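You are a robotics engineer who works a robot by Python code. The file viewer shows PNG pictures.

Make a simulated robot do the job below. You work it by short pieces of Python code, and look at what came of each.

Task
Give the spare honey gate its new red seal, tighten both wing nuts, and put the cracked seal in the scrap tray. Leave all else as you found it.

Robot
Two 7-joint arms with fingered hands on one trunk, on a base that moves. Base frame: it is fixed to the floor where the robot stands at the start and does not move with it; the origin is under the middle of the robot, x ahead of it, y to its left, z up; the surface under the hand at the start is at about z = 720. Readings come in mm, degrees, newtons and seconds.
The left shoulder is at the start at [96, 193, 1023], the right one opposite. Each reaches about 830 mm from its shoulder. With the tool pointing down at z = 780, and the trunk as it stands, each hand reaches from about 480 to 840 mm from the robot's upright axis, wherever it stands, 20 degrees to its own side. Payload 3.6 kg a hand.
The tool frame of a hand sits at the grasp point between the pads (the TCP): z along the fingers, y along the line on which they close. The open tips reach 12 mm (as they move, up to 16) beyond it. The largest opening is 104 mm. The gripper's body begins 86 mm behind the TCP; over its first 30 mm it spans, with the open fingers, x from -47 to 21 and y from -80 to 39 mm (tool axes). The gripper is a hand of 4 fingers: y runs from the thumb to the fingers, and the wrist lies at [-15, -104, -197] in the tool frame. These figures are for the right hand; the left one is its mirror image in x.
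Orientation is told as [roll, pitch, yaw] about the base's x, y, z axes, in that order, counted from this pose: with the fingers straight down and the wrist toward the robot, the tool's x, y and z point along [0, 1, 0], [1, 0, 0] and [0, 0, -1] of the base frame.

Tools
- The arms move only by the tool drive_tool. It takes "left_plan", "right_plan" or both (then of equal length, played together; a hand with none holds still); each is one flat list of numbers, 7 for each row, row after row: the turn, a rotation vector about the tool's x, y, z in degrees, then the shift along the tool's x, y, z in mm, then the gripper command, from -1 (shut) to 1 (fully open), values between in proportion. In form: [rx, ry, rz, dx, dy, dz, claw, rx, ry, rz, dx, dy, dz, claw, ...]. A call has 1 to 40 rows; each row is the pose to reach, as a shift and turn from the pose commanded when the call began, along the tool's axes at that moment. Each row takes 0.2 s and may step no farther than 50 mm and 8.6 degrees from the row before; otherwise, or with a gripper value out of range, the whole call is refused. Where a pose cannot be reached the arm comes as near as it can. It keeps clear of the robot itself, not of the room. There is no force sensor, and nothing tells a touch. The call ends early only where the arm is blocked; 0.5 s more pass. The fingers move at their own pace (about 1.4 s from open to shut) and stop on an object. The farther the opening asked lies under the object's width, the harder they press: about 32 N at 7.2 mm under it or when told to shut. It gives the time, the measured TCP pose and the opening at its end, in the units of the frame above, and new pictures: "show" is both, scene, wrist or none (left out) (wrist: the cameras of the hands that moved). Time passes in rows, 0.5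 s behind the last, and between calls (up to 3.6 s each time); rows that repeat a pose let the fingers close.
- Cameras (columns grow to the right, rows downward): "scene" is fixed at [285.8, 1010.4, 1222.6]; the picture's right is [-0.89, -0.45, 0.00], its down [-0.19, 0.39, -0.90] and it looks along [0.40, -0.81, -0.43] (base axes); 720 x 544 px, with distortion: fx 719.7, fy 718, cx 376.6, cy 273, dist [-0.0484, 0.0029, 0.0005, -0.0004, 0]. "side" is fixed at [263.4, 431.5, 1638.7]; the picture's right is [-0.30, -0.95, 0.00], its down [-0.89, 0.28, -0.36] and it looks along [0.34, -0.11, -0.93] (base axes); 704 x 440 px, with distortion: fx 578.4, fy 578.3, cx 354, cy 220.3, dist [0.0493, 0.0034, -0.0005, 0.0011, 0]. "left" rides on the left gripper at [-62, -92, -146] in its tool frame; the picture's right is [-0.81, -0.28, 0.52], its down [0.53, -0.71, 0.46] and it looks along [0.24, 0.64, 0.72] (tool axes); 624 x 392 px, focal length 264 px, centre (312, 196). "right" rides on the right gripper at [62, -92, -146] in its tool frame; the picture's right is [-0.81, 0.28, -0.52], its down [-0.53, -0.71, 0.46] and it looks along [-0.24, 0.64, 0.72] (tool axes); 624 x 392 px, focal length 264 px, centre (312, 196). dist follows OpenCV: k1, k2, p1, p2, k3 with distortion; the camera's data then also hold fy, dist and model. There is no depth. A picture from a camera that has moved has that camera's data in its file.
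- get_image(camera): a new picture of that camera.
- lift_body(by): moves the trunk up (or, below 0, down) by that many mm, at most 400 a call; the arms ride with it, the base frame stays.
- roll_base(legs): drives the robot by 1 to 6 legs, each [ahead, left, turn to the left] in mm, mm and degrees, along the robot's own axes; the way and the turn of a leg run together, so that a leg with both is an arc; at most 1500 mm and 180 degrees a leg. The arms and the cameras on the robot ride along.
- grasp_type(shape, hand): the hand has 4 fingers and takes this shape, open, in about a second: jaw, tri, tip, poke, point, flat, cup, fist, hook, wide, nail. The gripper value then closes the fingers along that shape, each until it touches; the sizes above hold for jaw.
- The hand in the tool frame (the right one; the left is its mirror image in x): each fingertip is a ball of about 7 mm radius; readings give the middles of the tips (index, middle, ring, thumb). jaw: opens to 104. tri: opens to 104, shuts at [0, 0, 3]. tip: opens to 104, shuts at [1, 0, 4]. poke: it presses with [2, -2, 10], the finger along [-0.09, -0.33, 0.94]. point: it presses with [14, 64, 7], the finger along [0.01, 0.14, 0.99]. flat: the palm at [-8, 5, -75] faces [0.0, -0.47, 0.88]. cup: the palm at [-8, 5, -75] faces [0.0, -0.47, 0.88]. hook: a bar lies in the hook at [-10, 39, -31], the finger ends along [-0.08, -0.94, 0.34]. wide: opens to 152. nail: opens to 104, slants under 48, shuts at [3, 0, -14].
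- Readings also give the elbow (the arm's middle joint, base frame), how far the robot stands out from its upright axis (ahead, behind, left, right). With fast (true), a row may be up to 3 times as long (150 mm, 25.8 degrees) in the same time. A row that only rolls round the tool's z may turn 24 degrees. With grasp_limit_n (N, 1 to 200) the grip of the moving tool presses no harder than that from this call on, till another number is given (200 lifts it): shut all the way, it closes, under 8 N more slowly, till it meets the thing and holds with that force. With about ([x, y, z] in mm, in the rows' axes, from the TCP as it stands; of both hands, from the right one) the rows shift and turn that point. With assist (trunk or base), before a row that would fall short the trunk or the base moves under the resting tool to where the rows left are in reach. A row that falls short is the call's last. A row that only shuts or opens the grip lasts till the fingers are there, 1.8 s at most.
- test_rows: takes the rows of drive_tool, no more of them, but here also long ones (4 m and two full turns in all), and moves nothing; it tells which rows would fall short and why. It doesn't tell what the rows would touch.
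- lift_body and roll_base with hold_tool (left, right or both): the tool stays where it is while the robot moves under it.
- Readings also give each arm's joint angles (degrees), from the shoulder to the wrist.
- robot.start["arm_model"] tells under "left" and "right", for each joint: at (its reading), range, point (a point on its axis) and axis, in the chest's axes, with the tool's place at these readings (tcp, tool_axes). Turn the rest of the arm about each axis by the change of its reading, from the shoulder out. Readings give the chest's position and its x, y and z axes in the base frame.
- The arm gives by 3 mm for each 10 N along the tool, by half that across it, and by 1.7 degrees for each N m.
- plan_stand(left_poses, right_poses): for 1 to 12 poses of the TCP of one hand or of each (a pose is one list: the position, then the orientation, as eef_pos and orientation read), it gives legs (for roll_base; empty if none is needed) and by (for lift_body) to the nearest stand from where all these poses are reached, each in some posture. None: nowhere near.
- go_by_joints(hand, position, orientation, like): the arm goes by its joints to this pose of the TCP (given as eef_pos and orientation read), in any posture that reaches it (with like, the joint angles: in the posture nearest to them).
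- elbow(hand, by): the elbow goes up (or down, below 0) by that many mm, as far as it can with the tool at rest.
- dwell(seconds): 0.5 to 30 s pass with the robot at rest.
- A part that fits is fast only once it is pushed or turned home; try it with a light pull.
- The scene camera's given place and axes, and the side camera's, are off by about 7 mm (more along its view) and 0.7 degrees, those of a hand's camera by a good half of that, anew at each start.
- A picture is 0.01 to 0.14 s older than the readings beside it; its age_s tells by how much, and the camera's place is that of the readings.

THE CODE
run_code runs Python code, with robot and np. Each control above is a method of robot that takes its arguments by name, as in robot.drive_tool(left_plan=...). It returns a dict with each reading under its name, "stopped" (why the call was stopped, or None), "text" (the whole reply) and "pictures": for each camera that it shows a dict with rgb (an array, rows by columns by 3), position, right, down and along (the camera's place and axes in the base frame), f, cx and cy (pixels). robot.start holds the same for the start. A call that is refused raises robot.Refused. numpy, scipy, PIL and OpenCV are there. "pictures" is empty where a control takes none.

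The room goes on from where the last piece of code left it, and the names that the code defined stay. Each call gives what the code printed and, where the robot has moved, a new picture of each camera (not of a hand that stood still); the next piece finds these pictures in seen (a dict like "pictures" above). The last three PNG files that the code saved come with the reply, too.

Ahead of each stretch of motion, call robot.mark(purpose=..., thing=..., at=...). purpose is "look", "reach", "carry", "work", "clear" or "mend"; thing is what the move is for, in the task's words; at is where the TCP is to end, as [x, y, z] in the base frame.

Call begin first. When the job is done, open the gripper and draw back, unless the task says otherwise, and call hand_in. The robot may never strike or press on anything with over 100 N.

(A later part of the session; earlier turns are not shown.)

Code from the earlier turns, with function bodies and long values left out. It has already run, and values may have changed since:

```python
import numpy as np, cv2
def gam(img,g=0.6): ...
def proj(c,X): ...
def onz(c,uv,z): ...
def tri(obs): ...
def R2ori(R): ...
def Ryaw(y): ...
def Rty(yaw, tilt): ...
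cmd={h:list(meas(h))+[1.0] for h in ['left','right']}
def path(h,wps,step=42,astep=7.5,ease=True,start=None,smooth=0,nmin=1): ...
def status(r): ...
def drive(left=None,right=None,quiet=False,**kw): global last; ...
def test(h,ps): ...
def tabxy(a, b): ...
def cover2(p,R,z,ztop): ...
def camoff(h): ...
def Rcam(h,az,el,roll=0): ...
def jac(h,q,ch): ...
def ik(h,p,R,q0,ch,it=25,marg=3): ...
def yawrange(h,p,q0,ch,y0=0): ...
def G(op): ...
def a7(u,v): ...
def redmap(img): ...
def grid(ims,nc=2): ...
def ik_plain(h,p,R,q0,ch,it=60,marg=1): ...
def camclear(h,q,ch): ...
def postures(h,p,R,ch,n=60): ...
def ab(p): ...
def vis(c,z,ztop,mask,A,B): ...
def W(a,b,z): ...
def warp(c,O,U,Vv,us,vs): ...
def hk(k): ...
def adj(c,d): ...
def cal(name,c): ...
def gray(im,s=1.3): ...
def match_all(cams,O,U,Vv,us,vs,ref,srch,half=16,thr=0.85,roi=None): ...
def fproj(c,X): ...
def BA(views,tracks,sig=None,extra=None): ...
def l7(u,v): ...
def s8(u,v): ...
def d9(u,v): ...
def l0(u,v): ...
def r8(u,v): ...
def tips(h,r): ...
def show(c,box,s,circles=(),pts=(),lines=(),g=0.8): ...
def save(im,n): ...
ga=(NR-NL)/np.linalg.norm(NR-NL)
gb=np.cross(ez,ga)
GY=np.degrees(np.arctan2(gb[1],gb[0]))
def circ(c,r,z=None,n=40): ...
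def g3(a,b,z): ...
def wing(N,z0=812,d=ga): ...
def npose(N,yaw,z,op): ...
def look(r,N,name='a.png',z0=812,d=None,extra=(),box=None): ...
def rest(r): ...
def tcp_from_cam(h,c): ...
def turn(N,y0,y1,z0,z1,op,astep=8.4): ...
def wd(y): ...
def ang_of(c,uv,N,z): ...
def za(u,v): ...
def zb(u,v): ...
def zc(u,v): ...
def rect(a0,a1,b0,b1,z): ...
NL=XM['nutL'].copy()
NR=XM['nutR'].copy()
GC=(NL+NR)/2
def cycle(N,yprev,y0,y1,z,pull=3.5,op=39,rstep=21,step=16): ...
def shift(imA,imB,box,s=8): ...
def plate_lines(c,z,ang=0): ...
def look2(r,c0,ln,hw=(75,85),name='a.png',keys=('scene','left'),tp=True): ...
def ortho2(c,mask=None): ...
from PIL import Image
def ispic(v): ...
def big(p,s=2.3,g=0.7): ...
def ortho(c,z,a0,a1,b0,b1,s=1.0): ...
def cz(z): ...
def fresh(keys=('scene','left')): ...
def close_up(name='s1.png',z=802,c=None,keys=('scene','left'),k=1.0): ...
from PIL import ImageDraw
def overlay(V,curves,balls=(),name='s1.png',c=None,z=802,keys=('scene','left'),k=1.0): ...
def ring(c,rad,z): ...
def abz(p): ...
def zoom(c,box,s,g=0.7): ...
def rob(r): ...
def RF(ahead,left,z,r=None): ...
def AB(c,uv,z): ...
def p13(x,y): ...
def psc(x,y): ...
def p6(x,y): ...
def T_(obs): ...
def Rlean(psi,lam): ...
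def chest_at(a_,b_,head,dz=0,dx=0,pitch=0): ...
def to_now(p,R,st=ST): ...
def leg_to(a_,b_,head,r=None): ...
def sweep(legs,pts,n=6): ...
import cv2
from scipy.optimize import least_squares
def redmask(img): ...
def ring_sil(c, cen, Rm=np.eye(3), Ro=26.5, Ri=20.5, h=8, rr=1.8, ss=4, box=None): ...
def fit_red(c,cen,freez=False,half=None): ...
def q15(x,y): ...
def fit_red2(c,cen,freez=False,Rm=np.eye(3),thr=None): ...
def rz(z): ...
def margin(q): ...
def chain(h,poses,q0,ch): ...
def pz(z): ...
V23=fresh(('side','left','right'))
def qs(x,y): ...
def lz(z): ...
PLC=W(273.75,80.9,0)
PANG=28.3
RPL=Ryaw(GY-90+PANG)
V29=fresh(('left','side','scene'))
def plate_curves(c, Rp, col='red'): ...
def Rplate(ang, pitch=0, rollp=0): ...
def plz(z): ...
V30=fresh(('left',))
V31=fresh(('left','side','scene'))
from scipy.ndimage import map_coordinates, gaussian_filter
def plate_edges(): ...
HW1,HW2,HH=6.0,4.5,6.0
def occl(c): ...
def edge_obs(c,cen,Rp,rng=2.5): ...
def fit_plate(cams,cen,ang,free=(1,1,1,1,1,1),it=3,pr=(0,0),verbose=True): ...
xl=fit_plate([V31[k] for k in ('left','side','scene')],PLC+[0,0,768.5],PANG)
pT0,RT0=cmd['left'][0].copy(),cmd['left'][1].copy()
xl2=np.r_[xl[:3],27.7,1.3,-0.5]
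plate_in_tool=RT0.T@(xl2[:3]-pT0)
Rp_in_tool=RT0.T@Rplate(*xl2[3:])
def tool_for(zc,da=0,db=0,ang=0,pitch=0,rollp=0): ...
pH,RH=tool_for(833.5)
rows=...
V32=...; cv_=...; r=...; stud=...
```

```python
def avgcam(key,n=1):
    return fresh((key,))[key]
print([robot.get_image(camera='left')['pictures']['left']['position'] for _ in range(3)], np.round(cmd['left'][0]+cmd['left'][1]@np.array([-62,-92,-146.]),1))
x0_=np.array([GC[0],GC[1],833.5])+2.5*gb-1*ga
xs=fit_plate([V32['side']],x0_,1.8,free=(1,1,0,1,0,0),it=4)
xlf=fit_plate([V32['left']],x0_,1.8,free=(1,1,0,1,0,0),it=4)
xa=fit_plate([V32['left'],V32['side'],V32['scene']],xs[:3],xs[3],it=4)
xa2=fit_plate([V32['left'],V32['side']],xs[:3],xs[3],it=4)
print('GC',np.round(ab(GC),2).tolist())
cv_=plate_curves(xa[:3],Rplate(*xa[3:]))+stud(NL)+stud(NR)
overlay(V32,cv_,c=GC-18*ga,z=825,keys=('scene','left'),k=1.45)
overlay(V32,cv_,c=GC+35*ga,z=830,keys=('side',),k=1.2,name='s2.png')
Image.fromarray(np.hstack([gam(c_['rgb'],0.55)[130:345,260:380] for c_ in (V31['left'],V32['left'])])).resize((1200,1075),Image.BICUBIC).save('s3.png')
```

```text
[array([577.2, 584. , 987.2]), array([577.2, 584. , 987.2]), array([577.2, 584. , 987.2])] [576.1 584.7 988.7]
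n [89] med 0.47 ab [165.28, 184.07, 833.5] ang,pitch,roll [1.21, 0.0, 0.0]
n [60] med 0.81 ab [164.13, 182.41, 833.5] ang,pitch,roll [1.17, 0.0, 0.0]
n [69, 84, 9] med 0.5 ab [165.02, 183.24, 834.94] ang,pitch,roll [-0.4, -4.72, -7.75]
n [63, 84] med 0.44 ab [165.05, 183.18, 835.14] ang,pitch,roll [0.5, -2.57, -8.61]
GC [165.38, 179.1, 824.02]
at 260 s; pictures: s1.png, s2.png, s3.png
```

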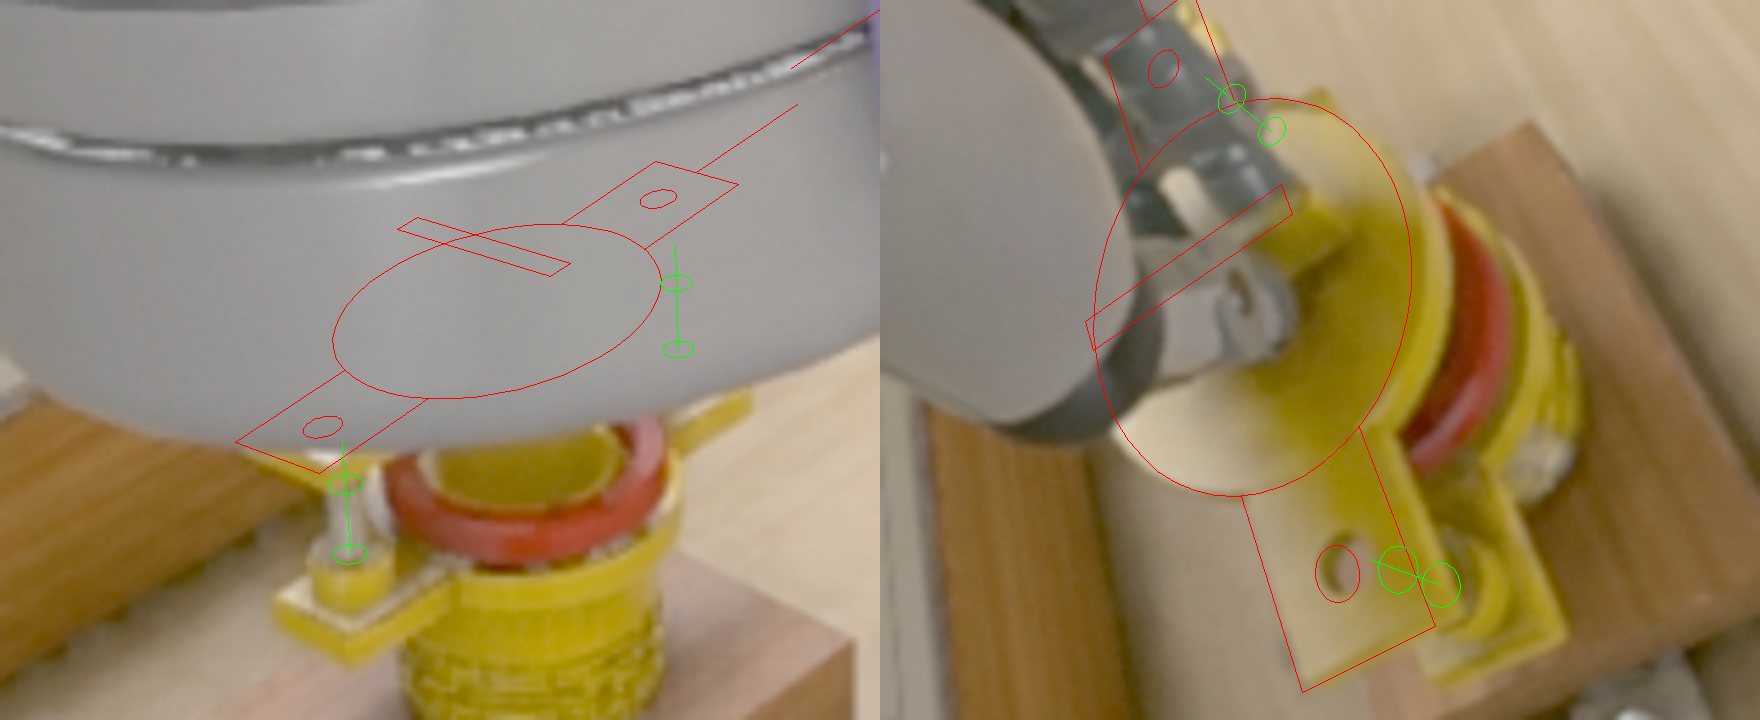

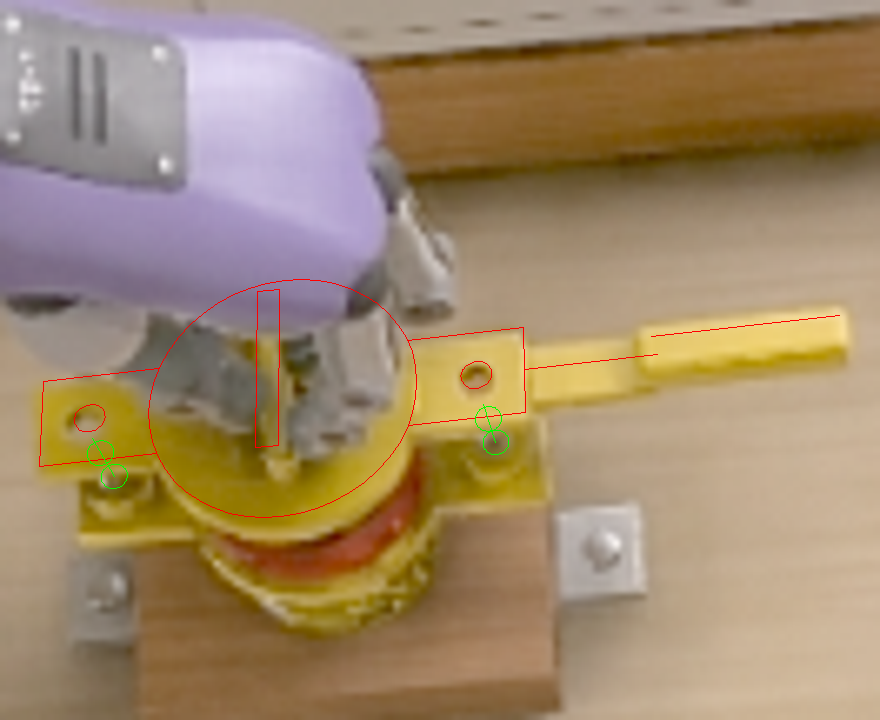

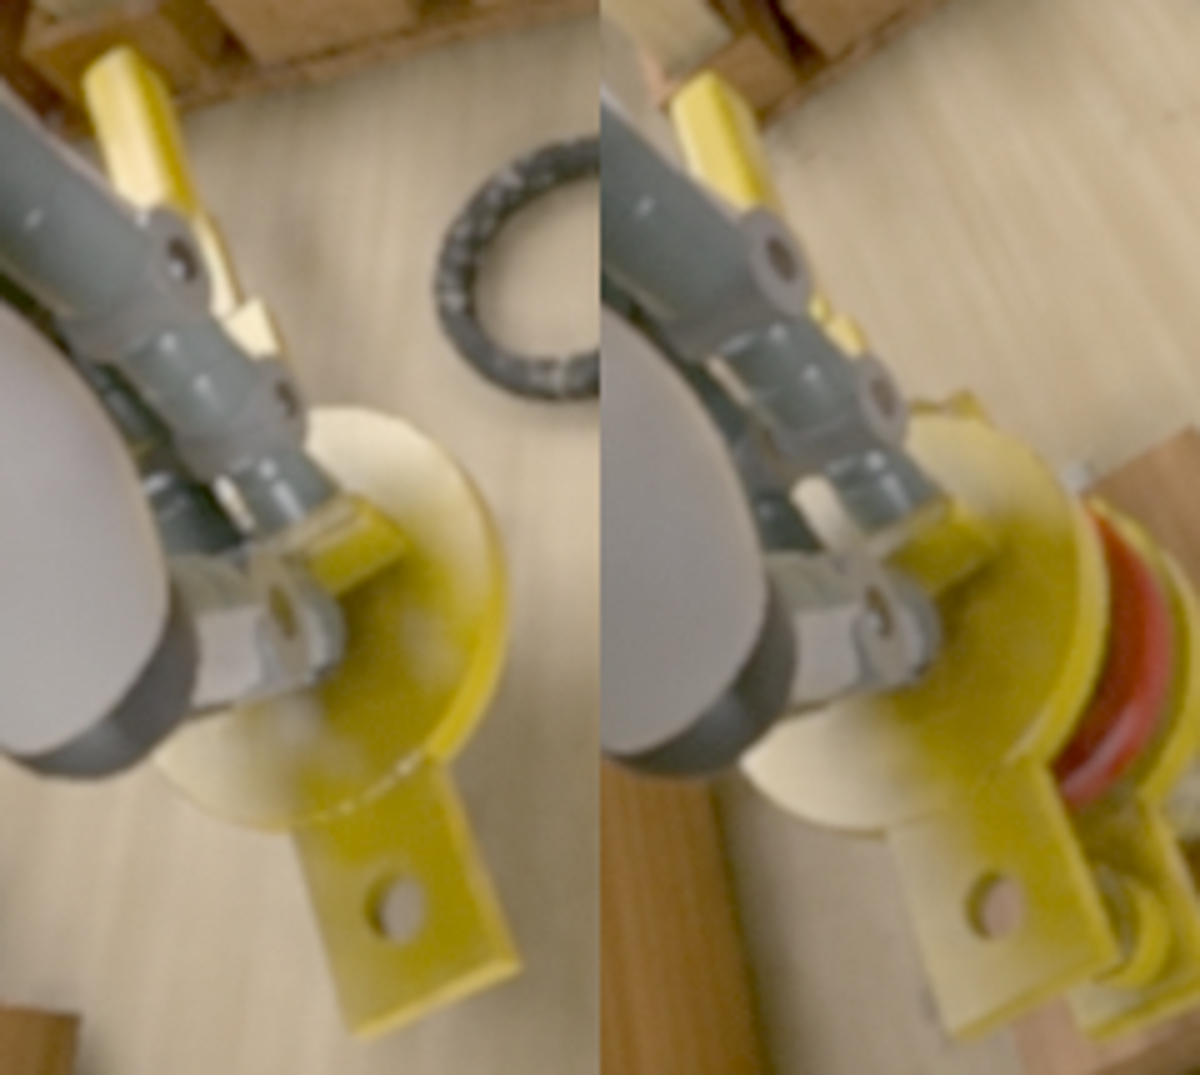

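```python
def gridcrop(c,box,s,g=0.6,step=5):
    im=Image.fromarray(gam(c['rgb'],g)).crop(box).resize(((box[2]-box[0])*s,(box[3]-box[1])*s),Image.BICUBIC); d=ImageDraw.Draw(im)
    for x in range(box[0],box[2]):
        if x%step==0: X=(x-box[0]+0.5)*s; d.line([(X,0),(X,10)],fill='blue'); d.text((X+2,10),str(x),fill='blue')
    for y in range(box[1],box[3]):
        if y%step==0: Y=(y-box[1]+0.5)*s; d.line([(0,Y),(10,Y)],fill='blue'); d.text((12,Y-4),str(y),fill='blue')
    return im
gridcrop(V32['side'],(212,192,344,250),13).save('s1.png')
a_=gridcrop(V32['left'],(315,285,390,345),12); b_=gridcrop(V32['left'],(262,135,322,195),12)
Image.fromarray(np.hstack([np.array(a_),np.array(b_)])).save('s2.png')
gridcrop(V32['scene'],(250,350,355,412),14).save('s3.png')
```

```text
at 260 s; pictures: s1.png, s2.png, s3.png
```

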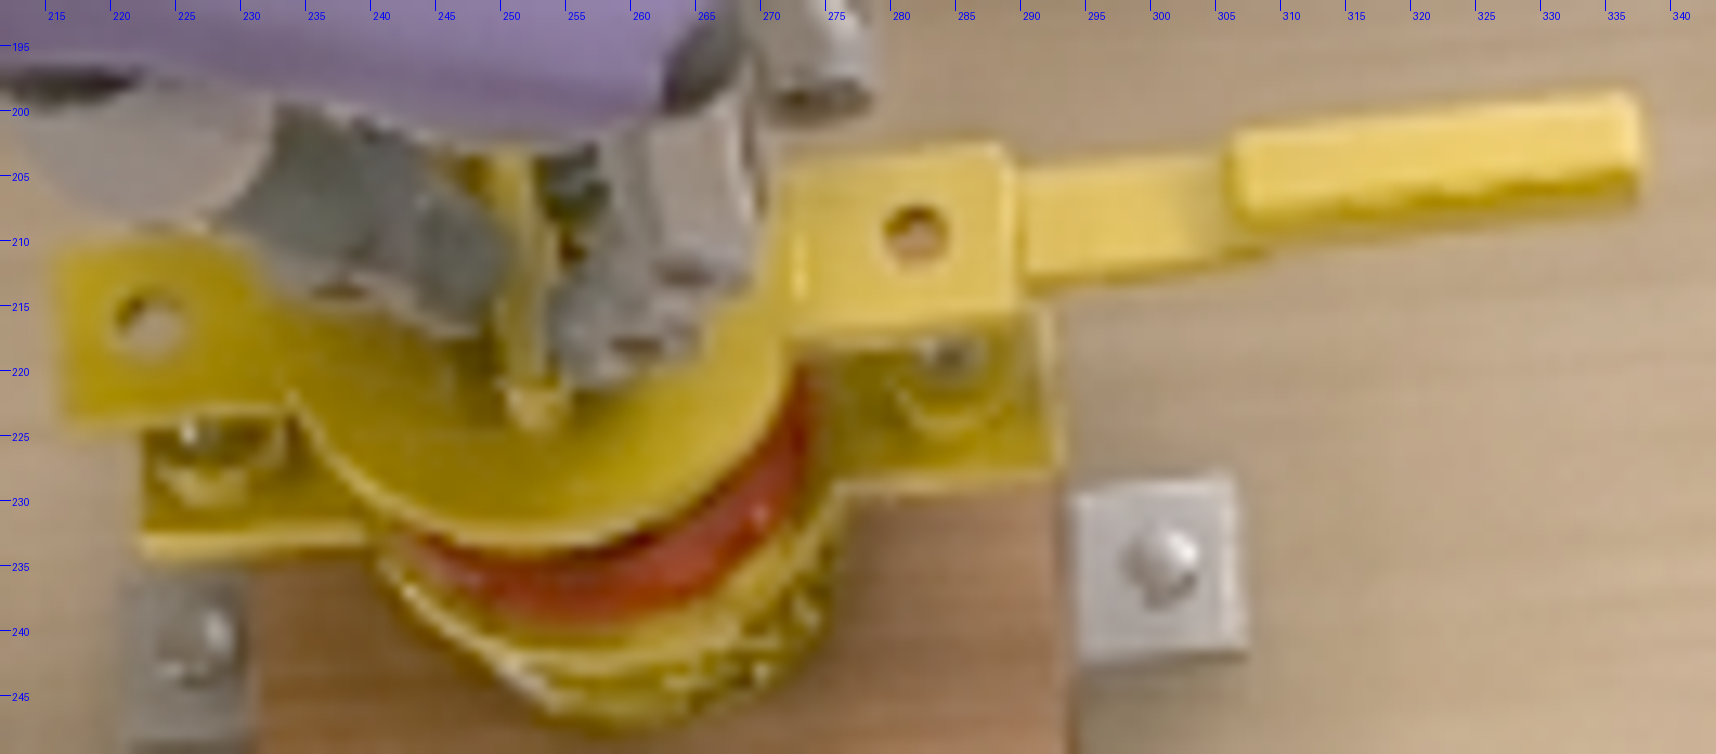

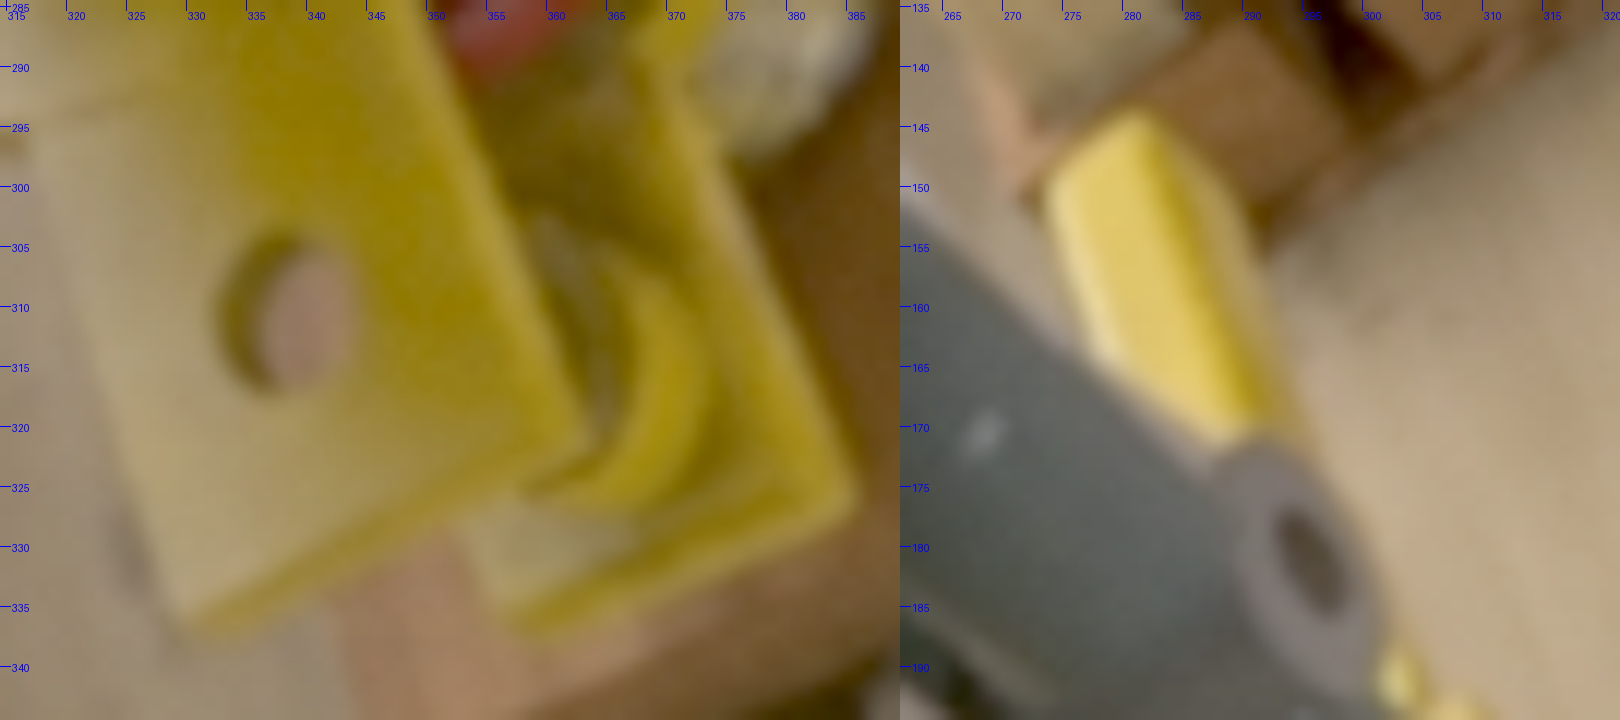

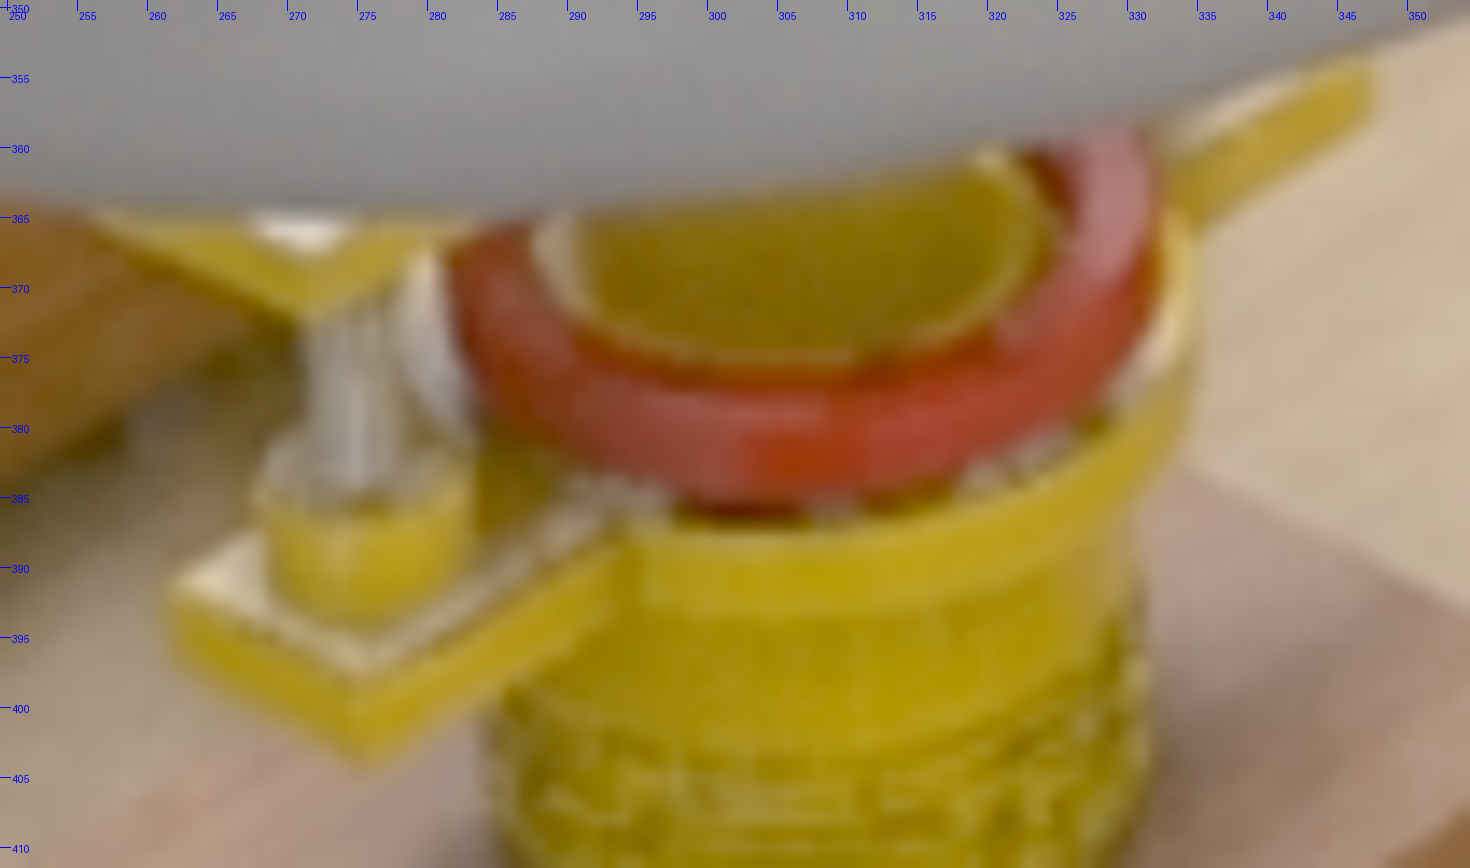

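```python
cl,cd_,cc=V32['left'],V32['side'],V32['scene']
def gab(X): d=np.array(X).ravel()-np.array([GC[0],GC[1],0]); return np.round([d@ga,d@gb,d[2]],1)
def TG(obs):
    obs=[(c,np.array(u,float)) for c,u in obs]
    X=tri(obs); X=X[0] if isinstance(X,tuple) else X
    return gab(X),[np.round(np.array(proj(c,X)).ravel()-u,1).tolist() for c,u in obs]
print('plate corner',TG([(cc,(271.3,367.7)),(cl,(361,320.5)),(cd_,(216.5,223.3))]))
print('gate corner ',TG([(cc,(275.5,397.8)),(cl,(381,324.5)),(cd_,(222.3,232.8))]))
print('left hole',TG([(cl,(338.3,310.4)),(cd_,(222.9,216.1))]))
print('handle tip near top',TG([(cl,(281.3,143.8)),(cd_,(337.5,204.3))]),'far top',TG([(cl,(273.6,149.3)),(cd_,(336.7,198.3))]))
for z_ in (831,833.5,836):
    print(z_,'side L',gab(onz(cd_,(222.9,216.1),z_)),'R',gab(onz(cd_,(281.8,209.5),z_)),'leftcam L',gab(onz(cl,(338.3,310.4),z_)))
# the studs as the side camera sees them, bare
cb=V29['side']
a_=gridcrop(cb,(215,205,300,242),16); 
b_=gridcrop(V30['left'],(262,125,347,175),16)
Image.fromarray(np.vstack([np.array(a_),np.array(b_)])).save('s1.png')
print(np.round(proj(cb,np.array([NL,NR,NL-[0,0,18],NR-[0,0,18]])),1))
```

```text
plate corner (array([-55.1,  -8.9, 833.7]), [[0.5, 0.1], [-1.3, 0.5], [-0.1, 0.3]])
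gate corner  (array([-53.8, -10.3, 798.4]), [[0.4, -0.0], [0.7, 0.5], [0.0, -0.4]])
left hole (array([-45. ,   1.4, 835.2]), [[-0.3, 0.1], [0.0, 0.1]])
handle tip near top (array([126.7,   3.2, 838.3]), [[-0.2, 0.1], [0.0, 0.1]]) far top (array([126.3,  13. , 838.7]), [[-0.1, 0.0], [0.0, 0.1]])
831 side L [-45.8   3.3 831. ] R [ 42.4   5.8 831. ] leftcam L [-43.6   2.8 831. ]
833.5 side L [-45.3   2.3 833.5] R [ 42.7   4.7 833.5] leftcam L [-44.4   1.8 833.5]
836 side L [-44.8   1.3 836. ] R [ 42.9   3.7 836. ] leftcam L [-45.3   0.8 836. ]
[[225.2 219.7]
 [283.5 214.6]
 [227.6 223.9]
 [284.9 218.9]]
at 260 s; pictures: s1.png
```

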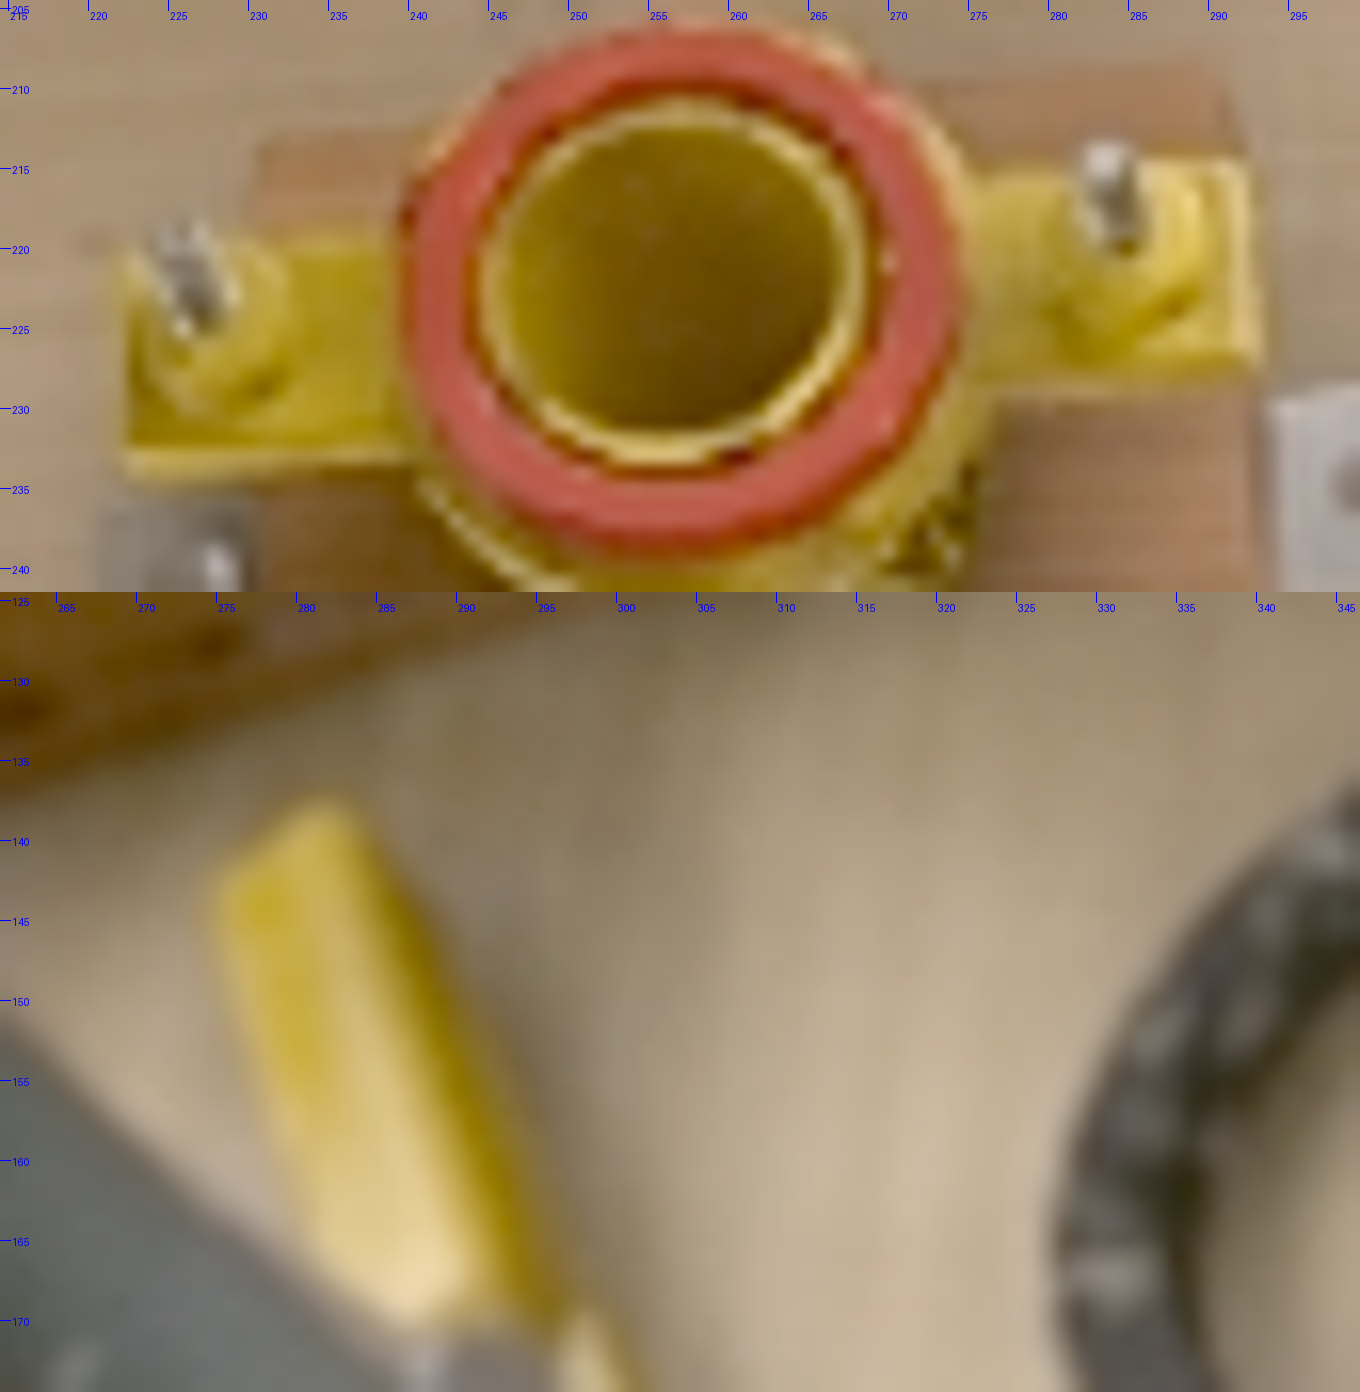

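```python
def rebase(da,db,zc,ang,pitch,rollp=0):
    global plate_in_tool,Rp_in_tool
    pT_,RT_=cmd['left'][0],cmd['left'][1]
    c=np.array([GC[0],GC[1],zc])+da*ga+db*gb
    plate_in_tool=RT_.T@(c-pT_); Rp_in_tool=RT_.T@Rplate(ang,pitch,rollp)
rebase(-1.15,3.3,833.3,2.2,1.3)
p1_,R1_=tool_for(832.5)
print(np.round(plate_in_tool,1),gab(p1_),R2ori(R1_))
rows=path('left',[(p1_,R1_,-1)],step=2.5,nmin=2)
print(len(rows))
r=drive(left=rows)
print(r['left_fingertips'])
V33=fresh(('left','side','scene'))
gridcrop(V33['side'],(212,192,344,250),13).save('s1.png')
a_=gridcrop(V33['left'],(315,285,390,345),12); b_=gridcrop(V33['left'],(262,135,322,195),12)
Image.fromarray(np.hstack([np.array(a_),np.array(b_)])).save('s2.png')
gridcrop(V33['scene'],(250,350,355,412),14).save('s3.png')
c0_=np.array([GC[0],GC[1],832.5])
for k in ('side','left','scene'): print(k,np.round(proj(V33[k],np.array([c0_-44*ga,c0_+44*ga,c0_-53.8*ga-10.3*gb,c0_+126.5*ga-5*gb+[0,0,8]])),1).tolist())
```

```text
[ 2.9 -1.6 12. ] [  1.   -3.  844.6] [   0.5   -2.6 -104. ]
3
left [614.9 478.5 842.6] [   0.5   -2.4 -103.8] open 1.7 err [-0.2  0.1 -2. ] [ 0.2 -0.   0.2] q [109.4, 42.5, -91.7, 76.3, 122.0, -61.8, -71.8]
right [377.4  31.3 948.7] [-0.2  0.  -5.7] open 82.9 err [-0.2 -1.1 -1.3] [-0.2  0.  -0. ] q [116.4, 101.8, -84.9, 134.5, 72.2, -58.2, 33.0]
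t 260.8 stopped None chest [105.0, 439.6, 1149.3] base [49.5, 450.6, -10.7]
[[-8.4, 7.6, 3.6], [9.6, 5.0, 3.2], [25.5, -3.7, -65.0], [-0.6, -7.7, 1.8]]
side [[224.0, 217.7], [282.9, 212.6], [217.4, 224.7], [337.8, 208.9]]
left [[337.7, 311.5], [301.9, 208.6], [358.1, 320.1], [281.3, 144.8]]
scene [[273.7, 360.7], [333.8, 325.1], [273.8, 368.8], [385.6, 291.7]]
at 261 s; pictures: scene, left, side, s1.png, s2.png, s3.png
```

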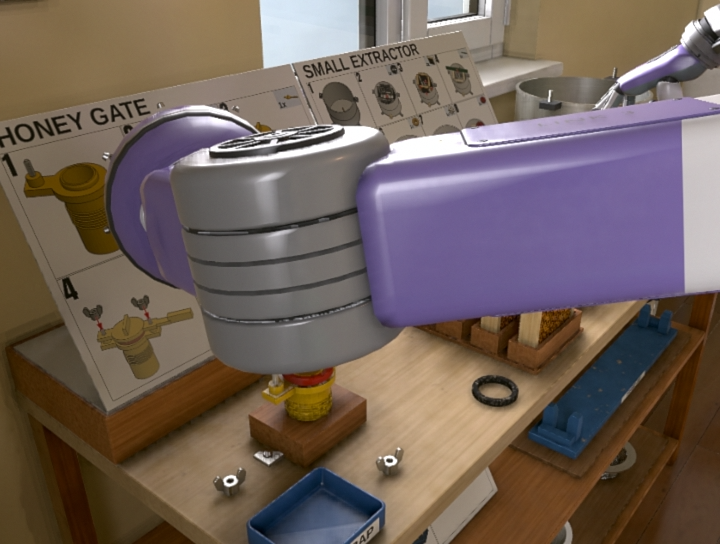

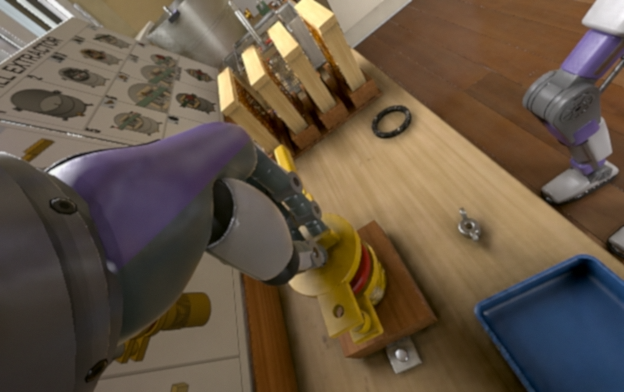

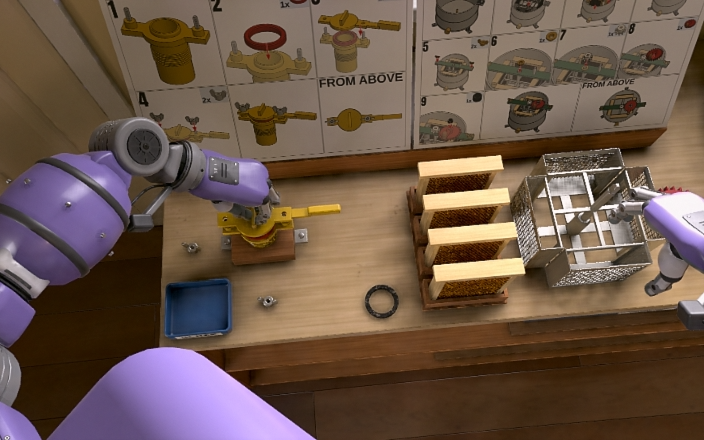

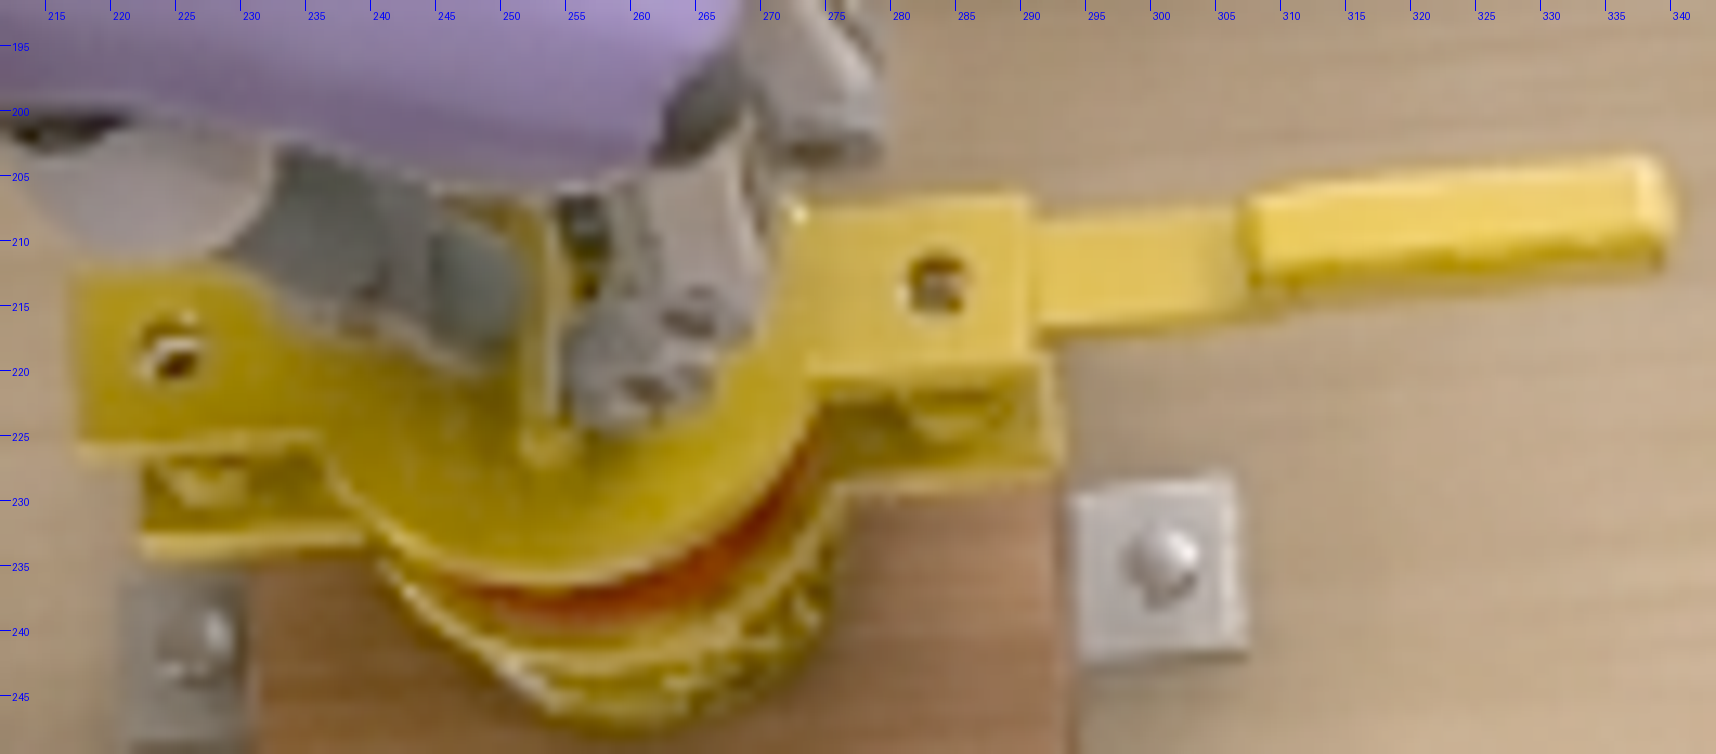

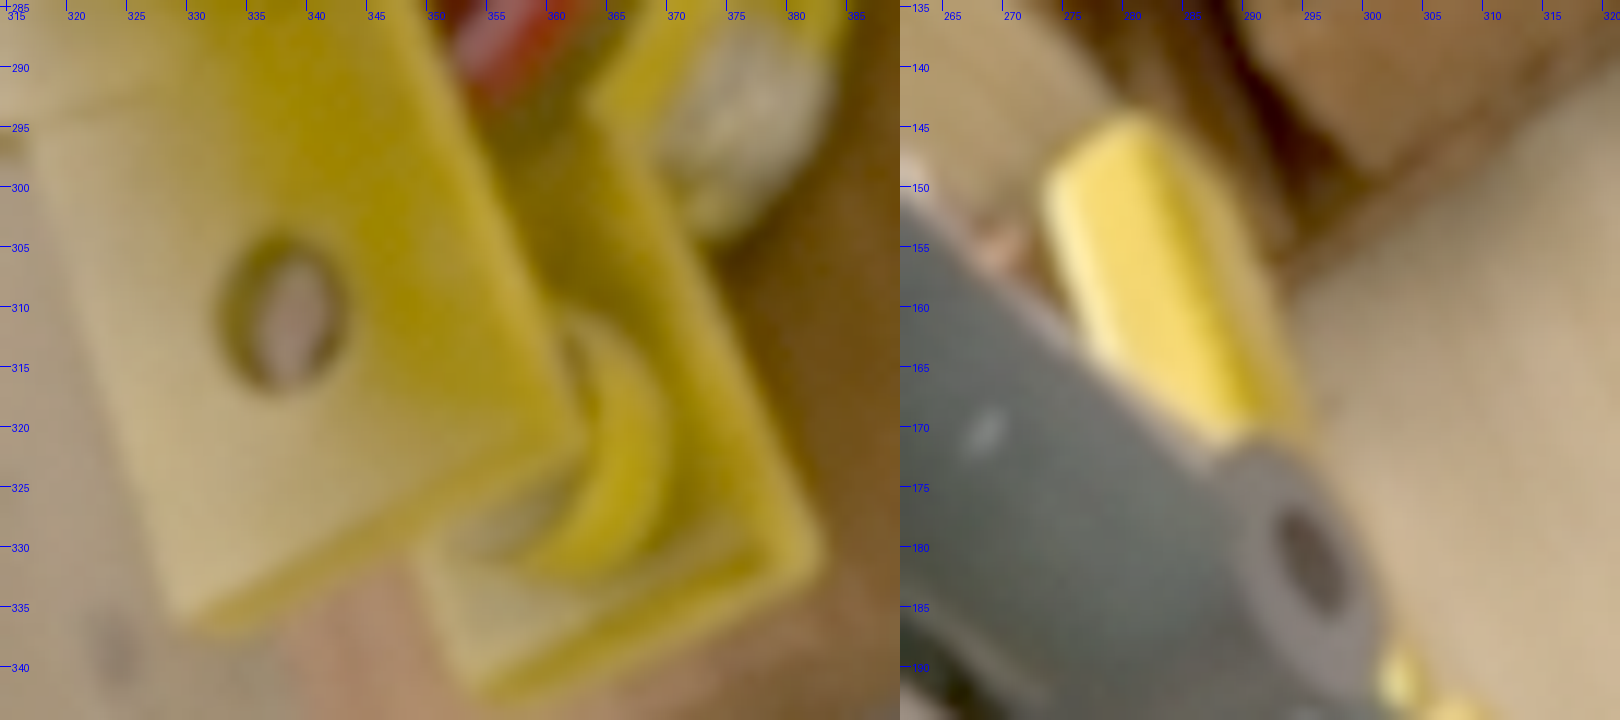

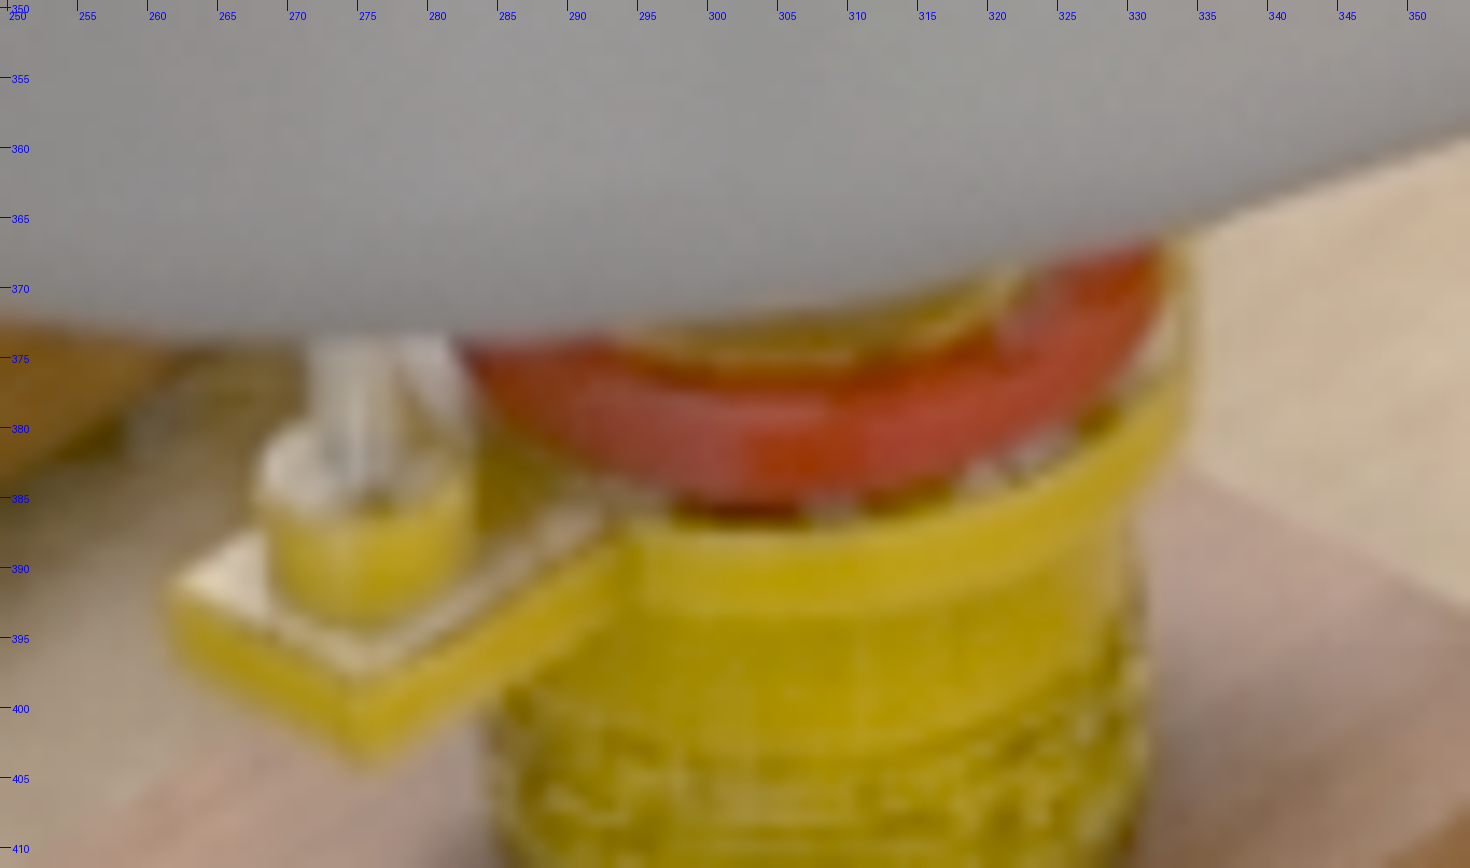

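```python
rows=[tool_for(z_,-0.4,0.4)+(-1,) for z_ in (831.3,829.5,827.5,825,822,818.5,815.5,813,811.3,810.5)]
r=drive(left=rows)
print(r['left_fingertips'])
V34=fresh(('left','side','scene'))
cv_=plate_curves(np.array([GC[0],GC[1],812]),Rplate(0))+stud(NL)+stud(NR)
overlay(V34,cv_,c=GC-18*ga,z=812,keys=('scene','left'),k=1.3)
overlay(V34,cv_,c=GC+35*ga,z=812,keys=('side',),k=1.2,name='s2.png')
```

```text
left [616.1 479.5 822.2] [   0.6   -2.4 -103.7] open 1.2 err [ 0.6  0.7 -0.4] [ 0.2 -0.1  0.3] q [106.9, 41.8, -91.3, 74.7, 121.4, -60.6, -73.6]
right [377.3  31.4 948.8] [-0.2 -0.1 -5.7] open 82.9 err [-0.3 -1.  -1.2] [-0.2 -0.1 -0. ] q [116.4, 101.8, -84.9, 134.5, 72.2, -58.2, 33.0]
t 263.0 stopped None chest [104.8, 439.7, 1149.4] base [49.5, 450.7, -10.7]
[[-8.7, 6.7, 4.2], [9.6, 5.0, 3.2], [25.5, -3.7, -65.0], [0.2, -8.4, 2.1]]
at 263 s; pictures: scene, left, side, s1.png, s2.png
```

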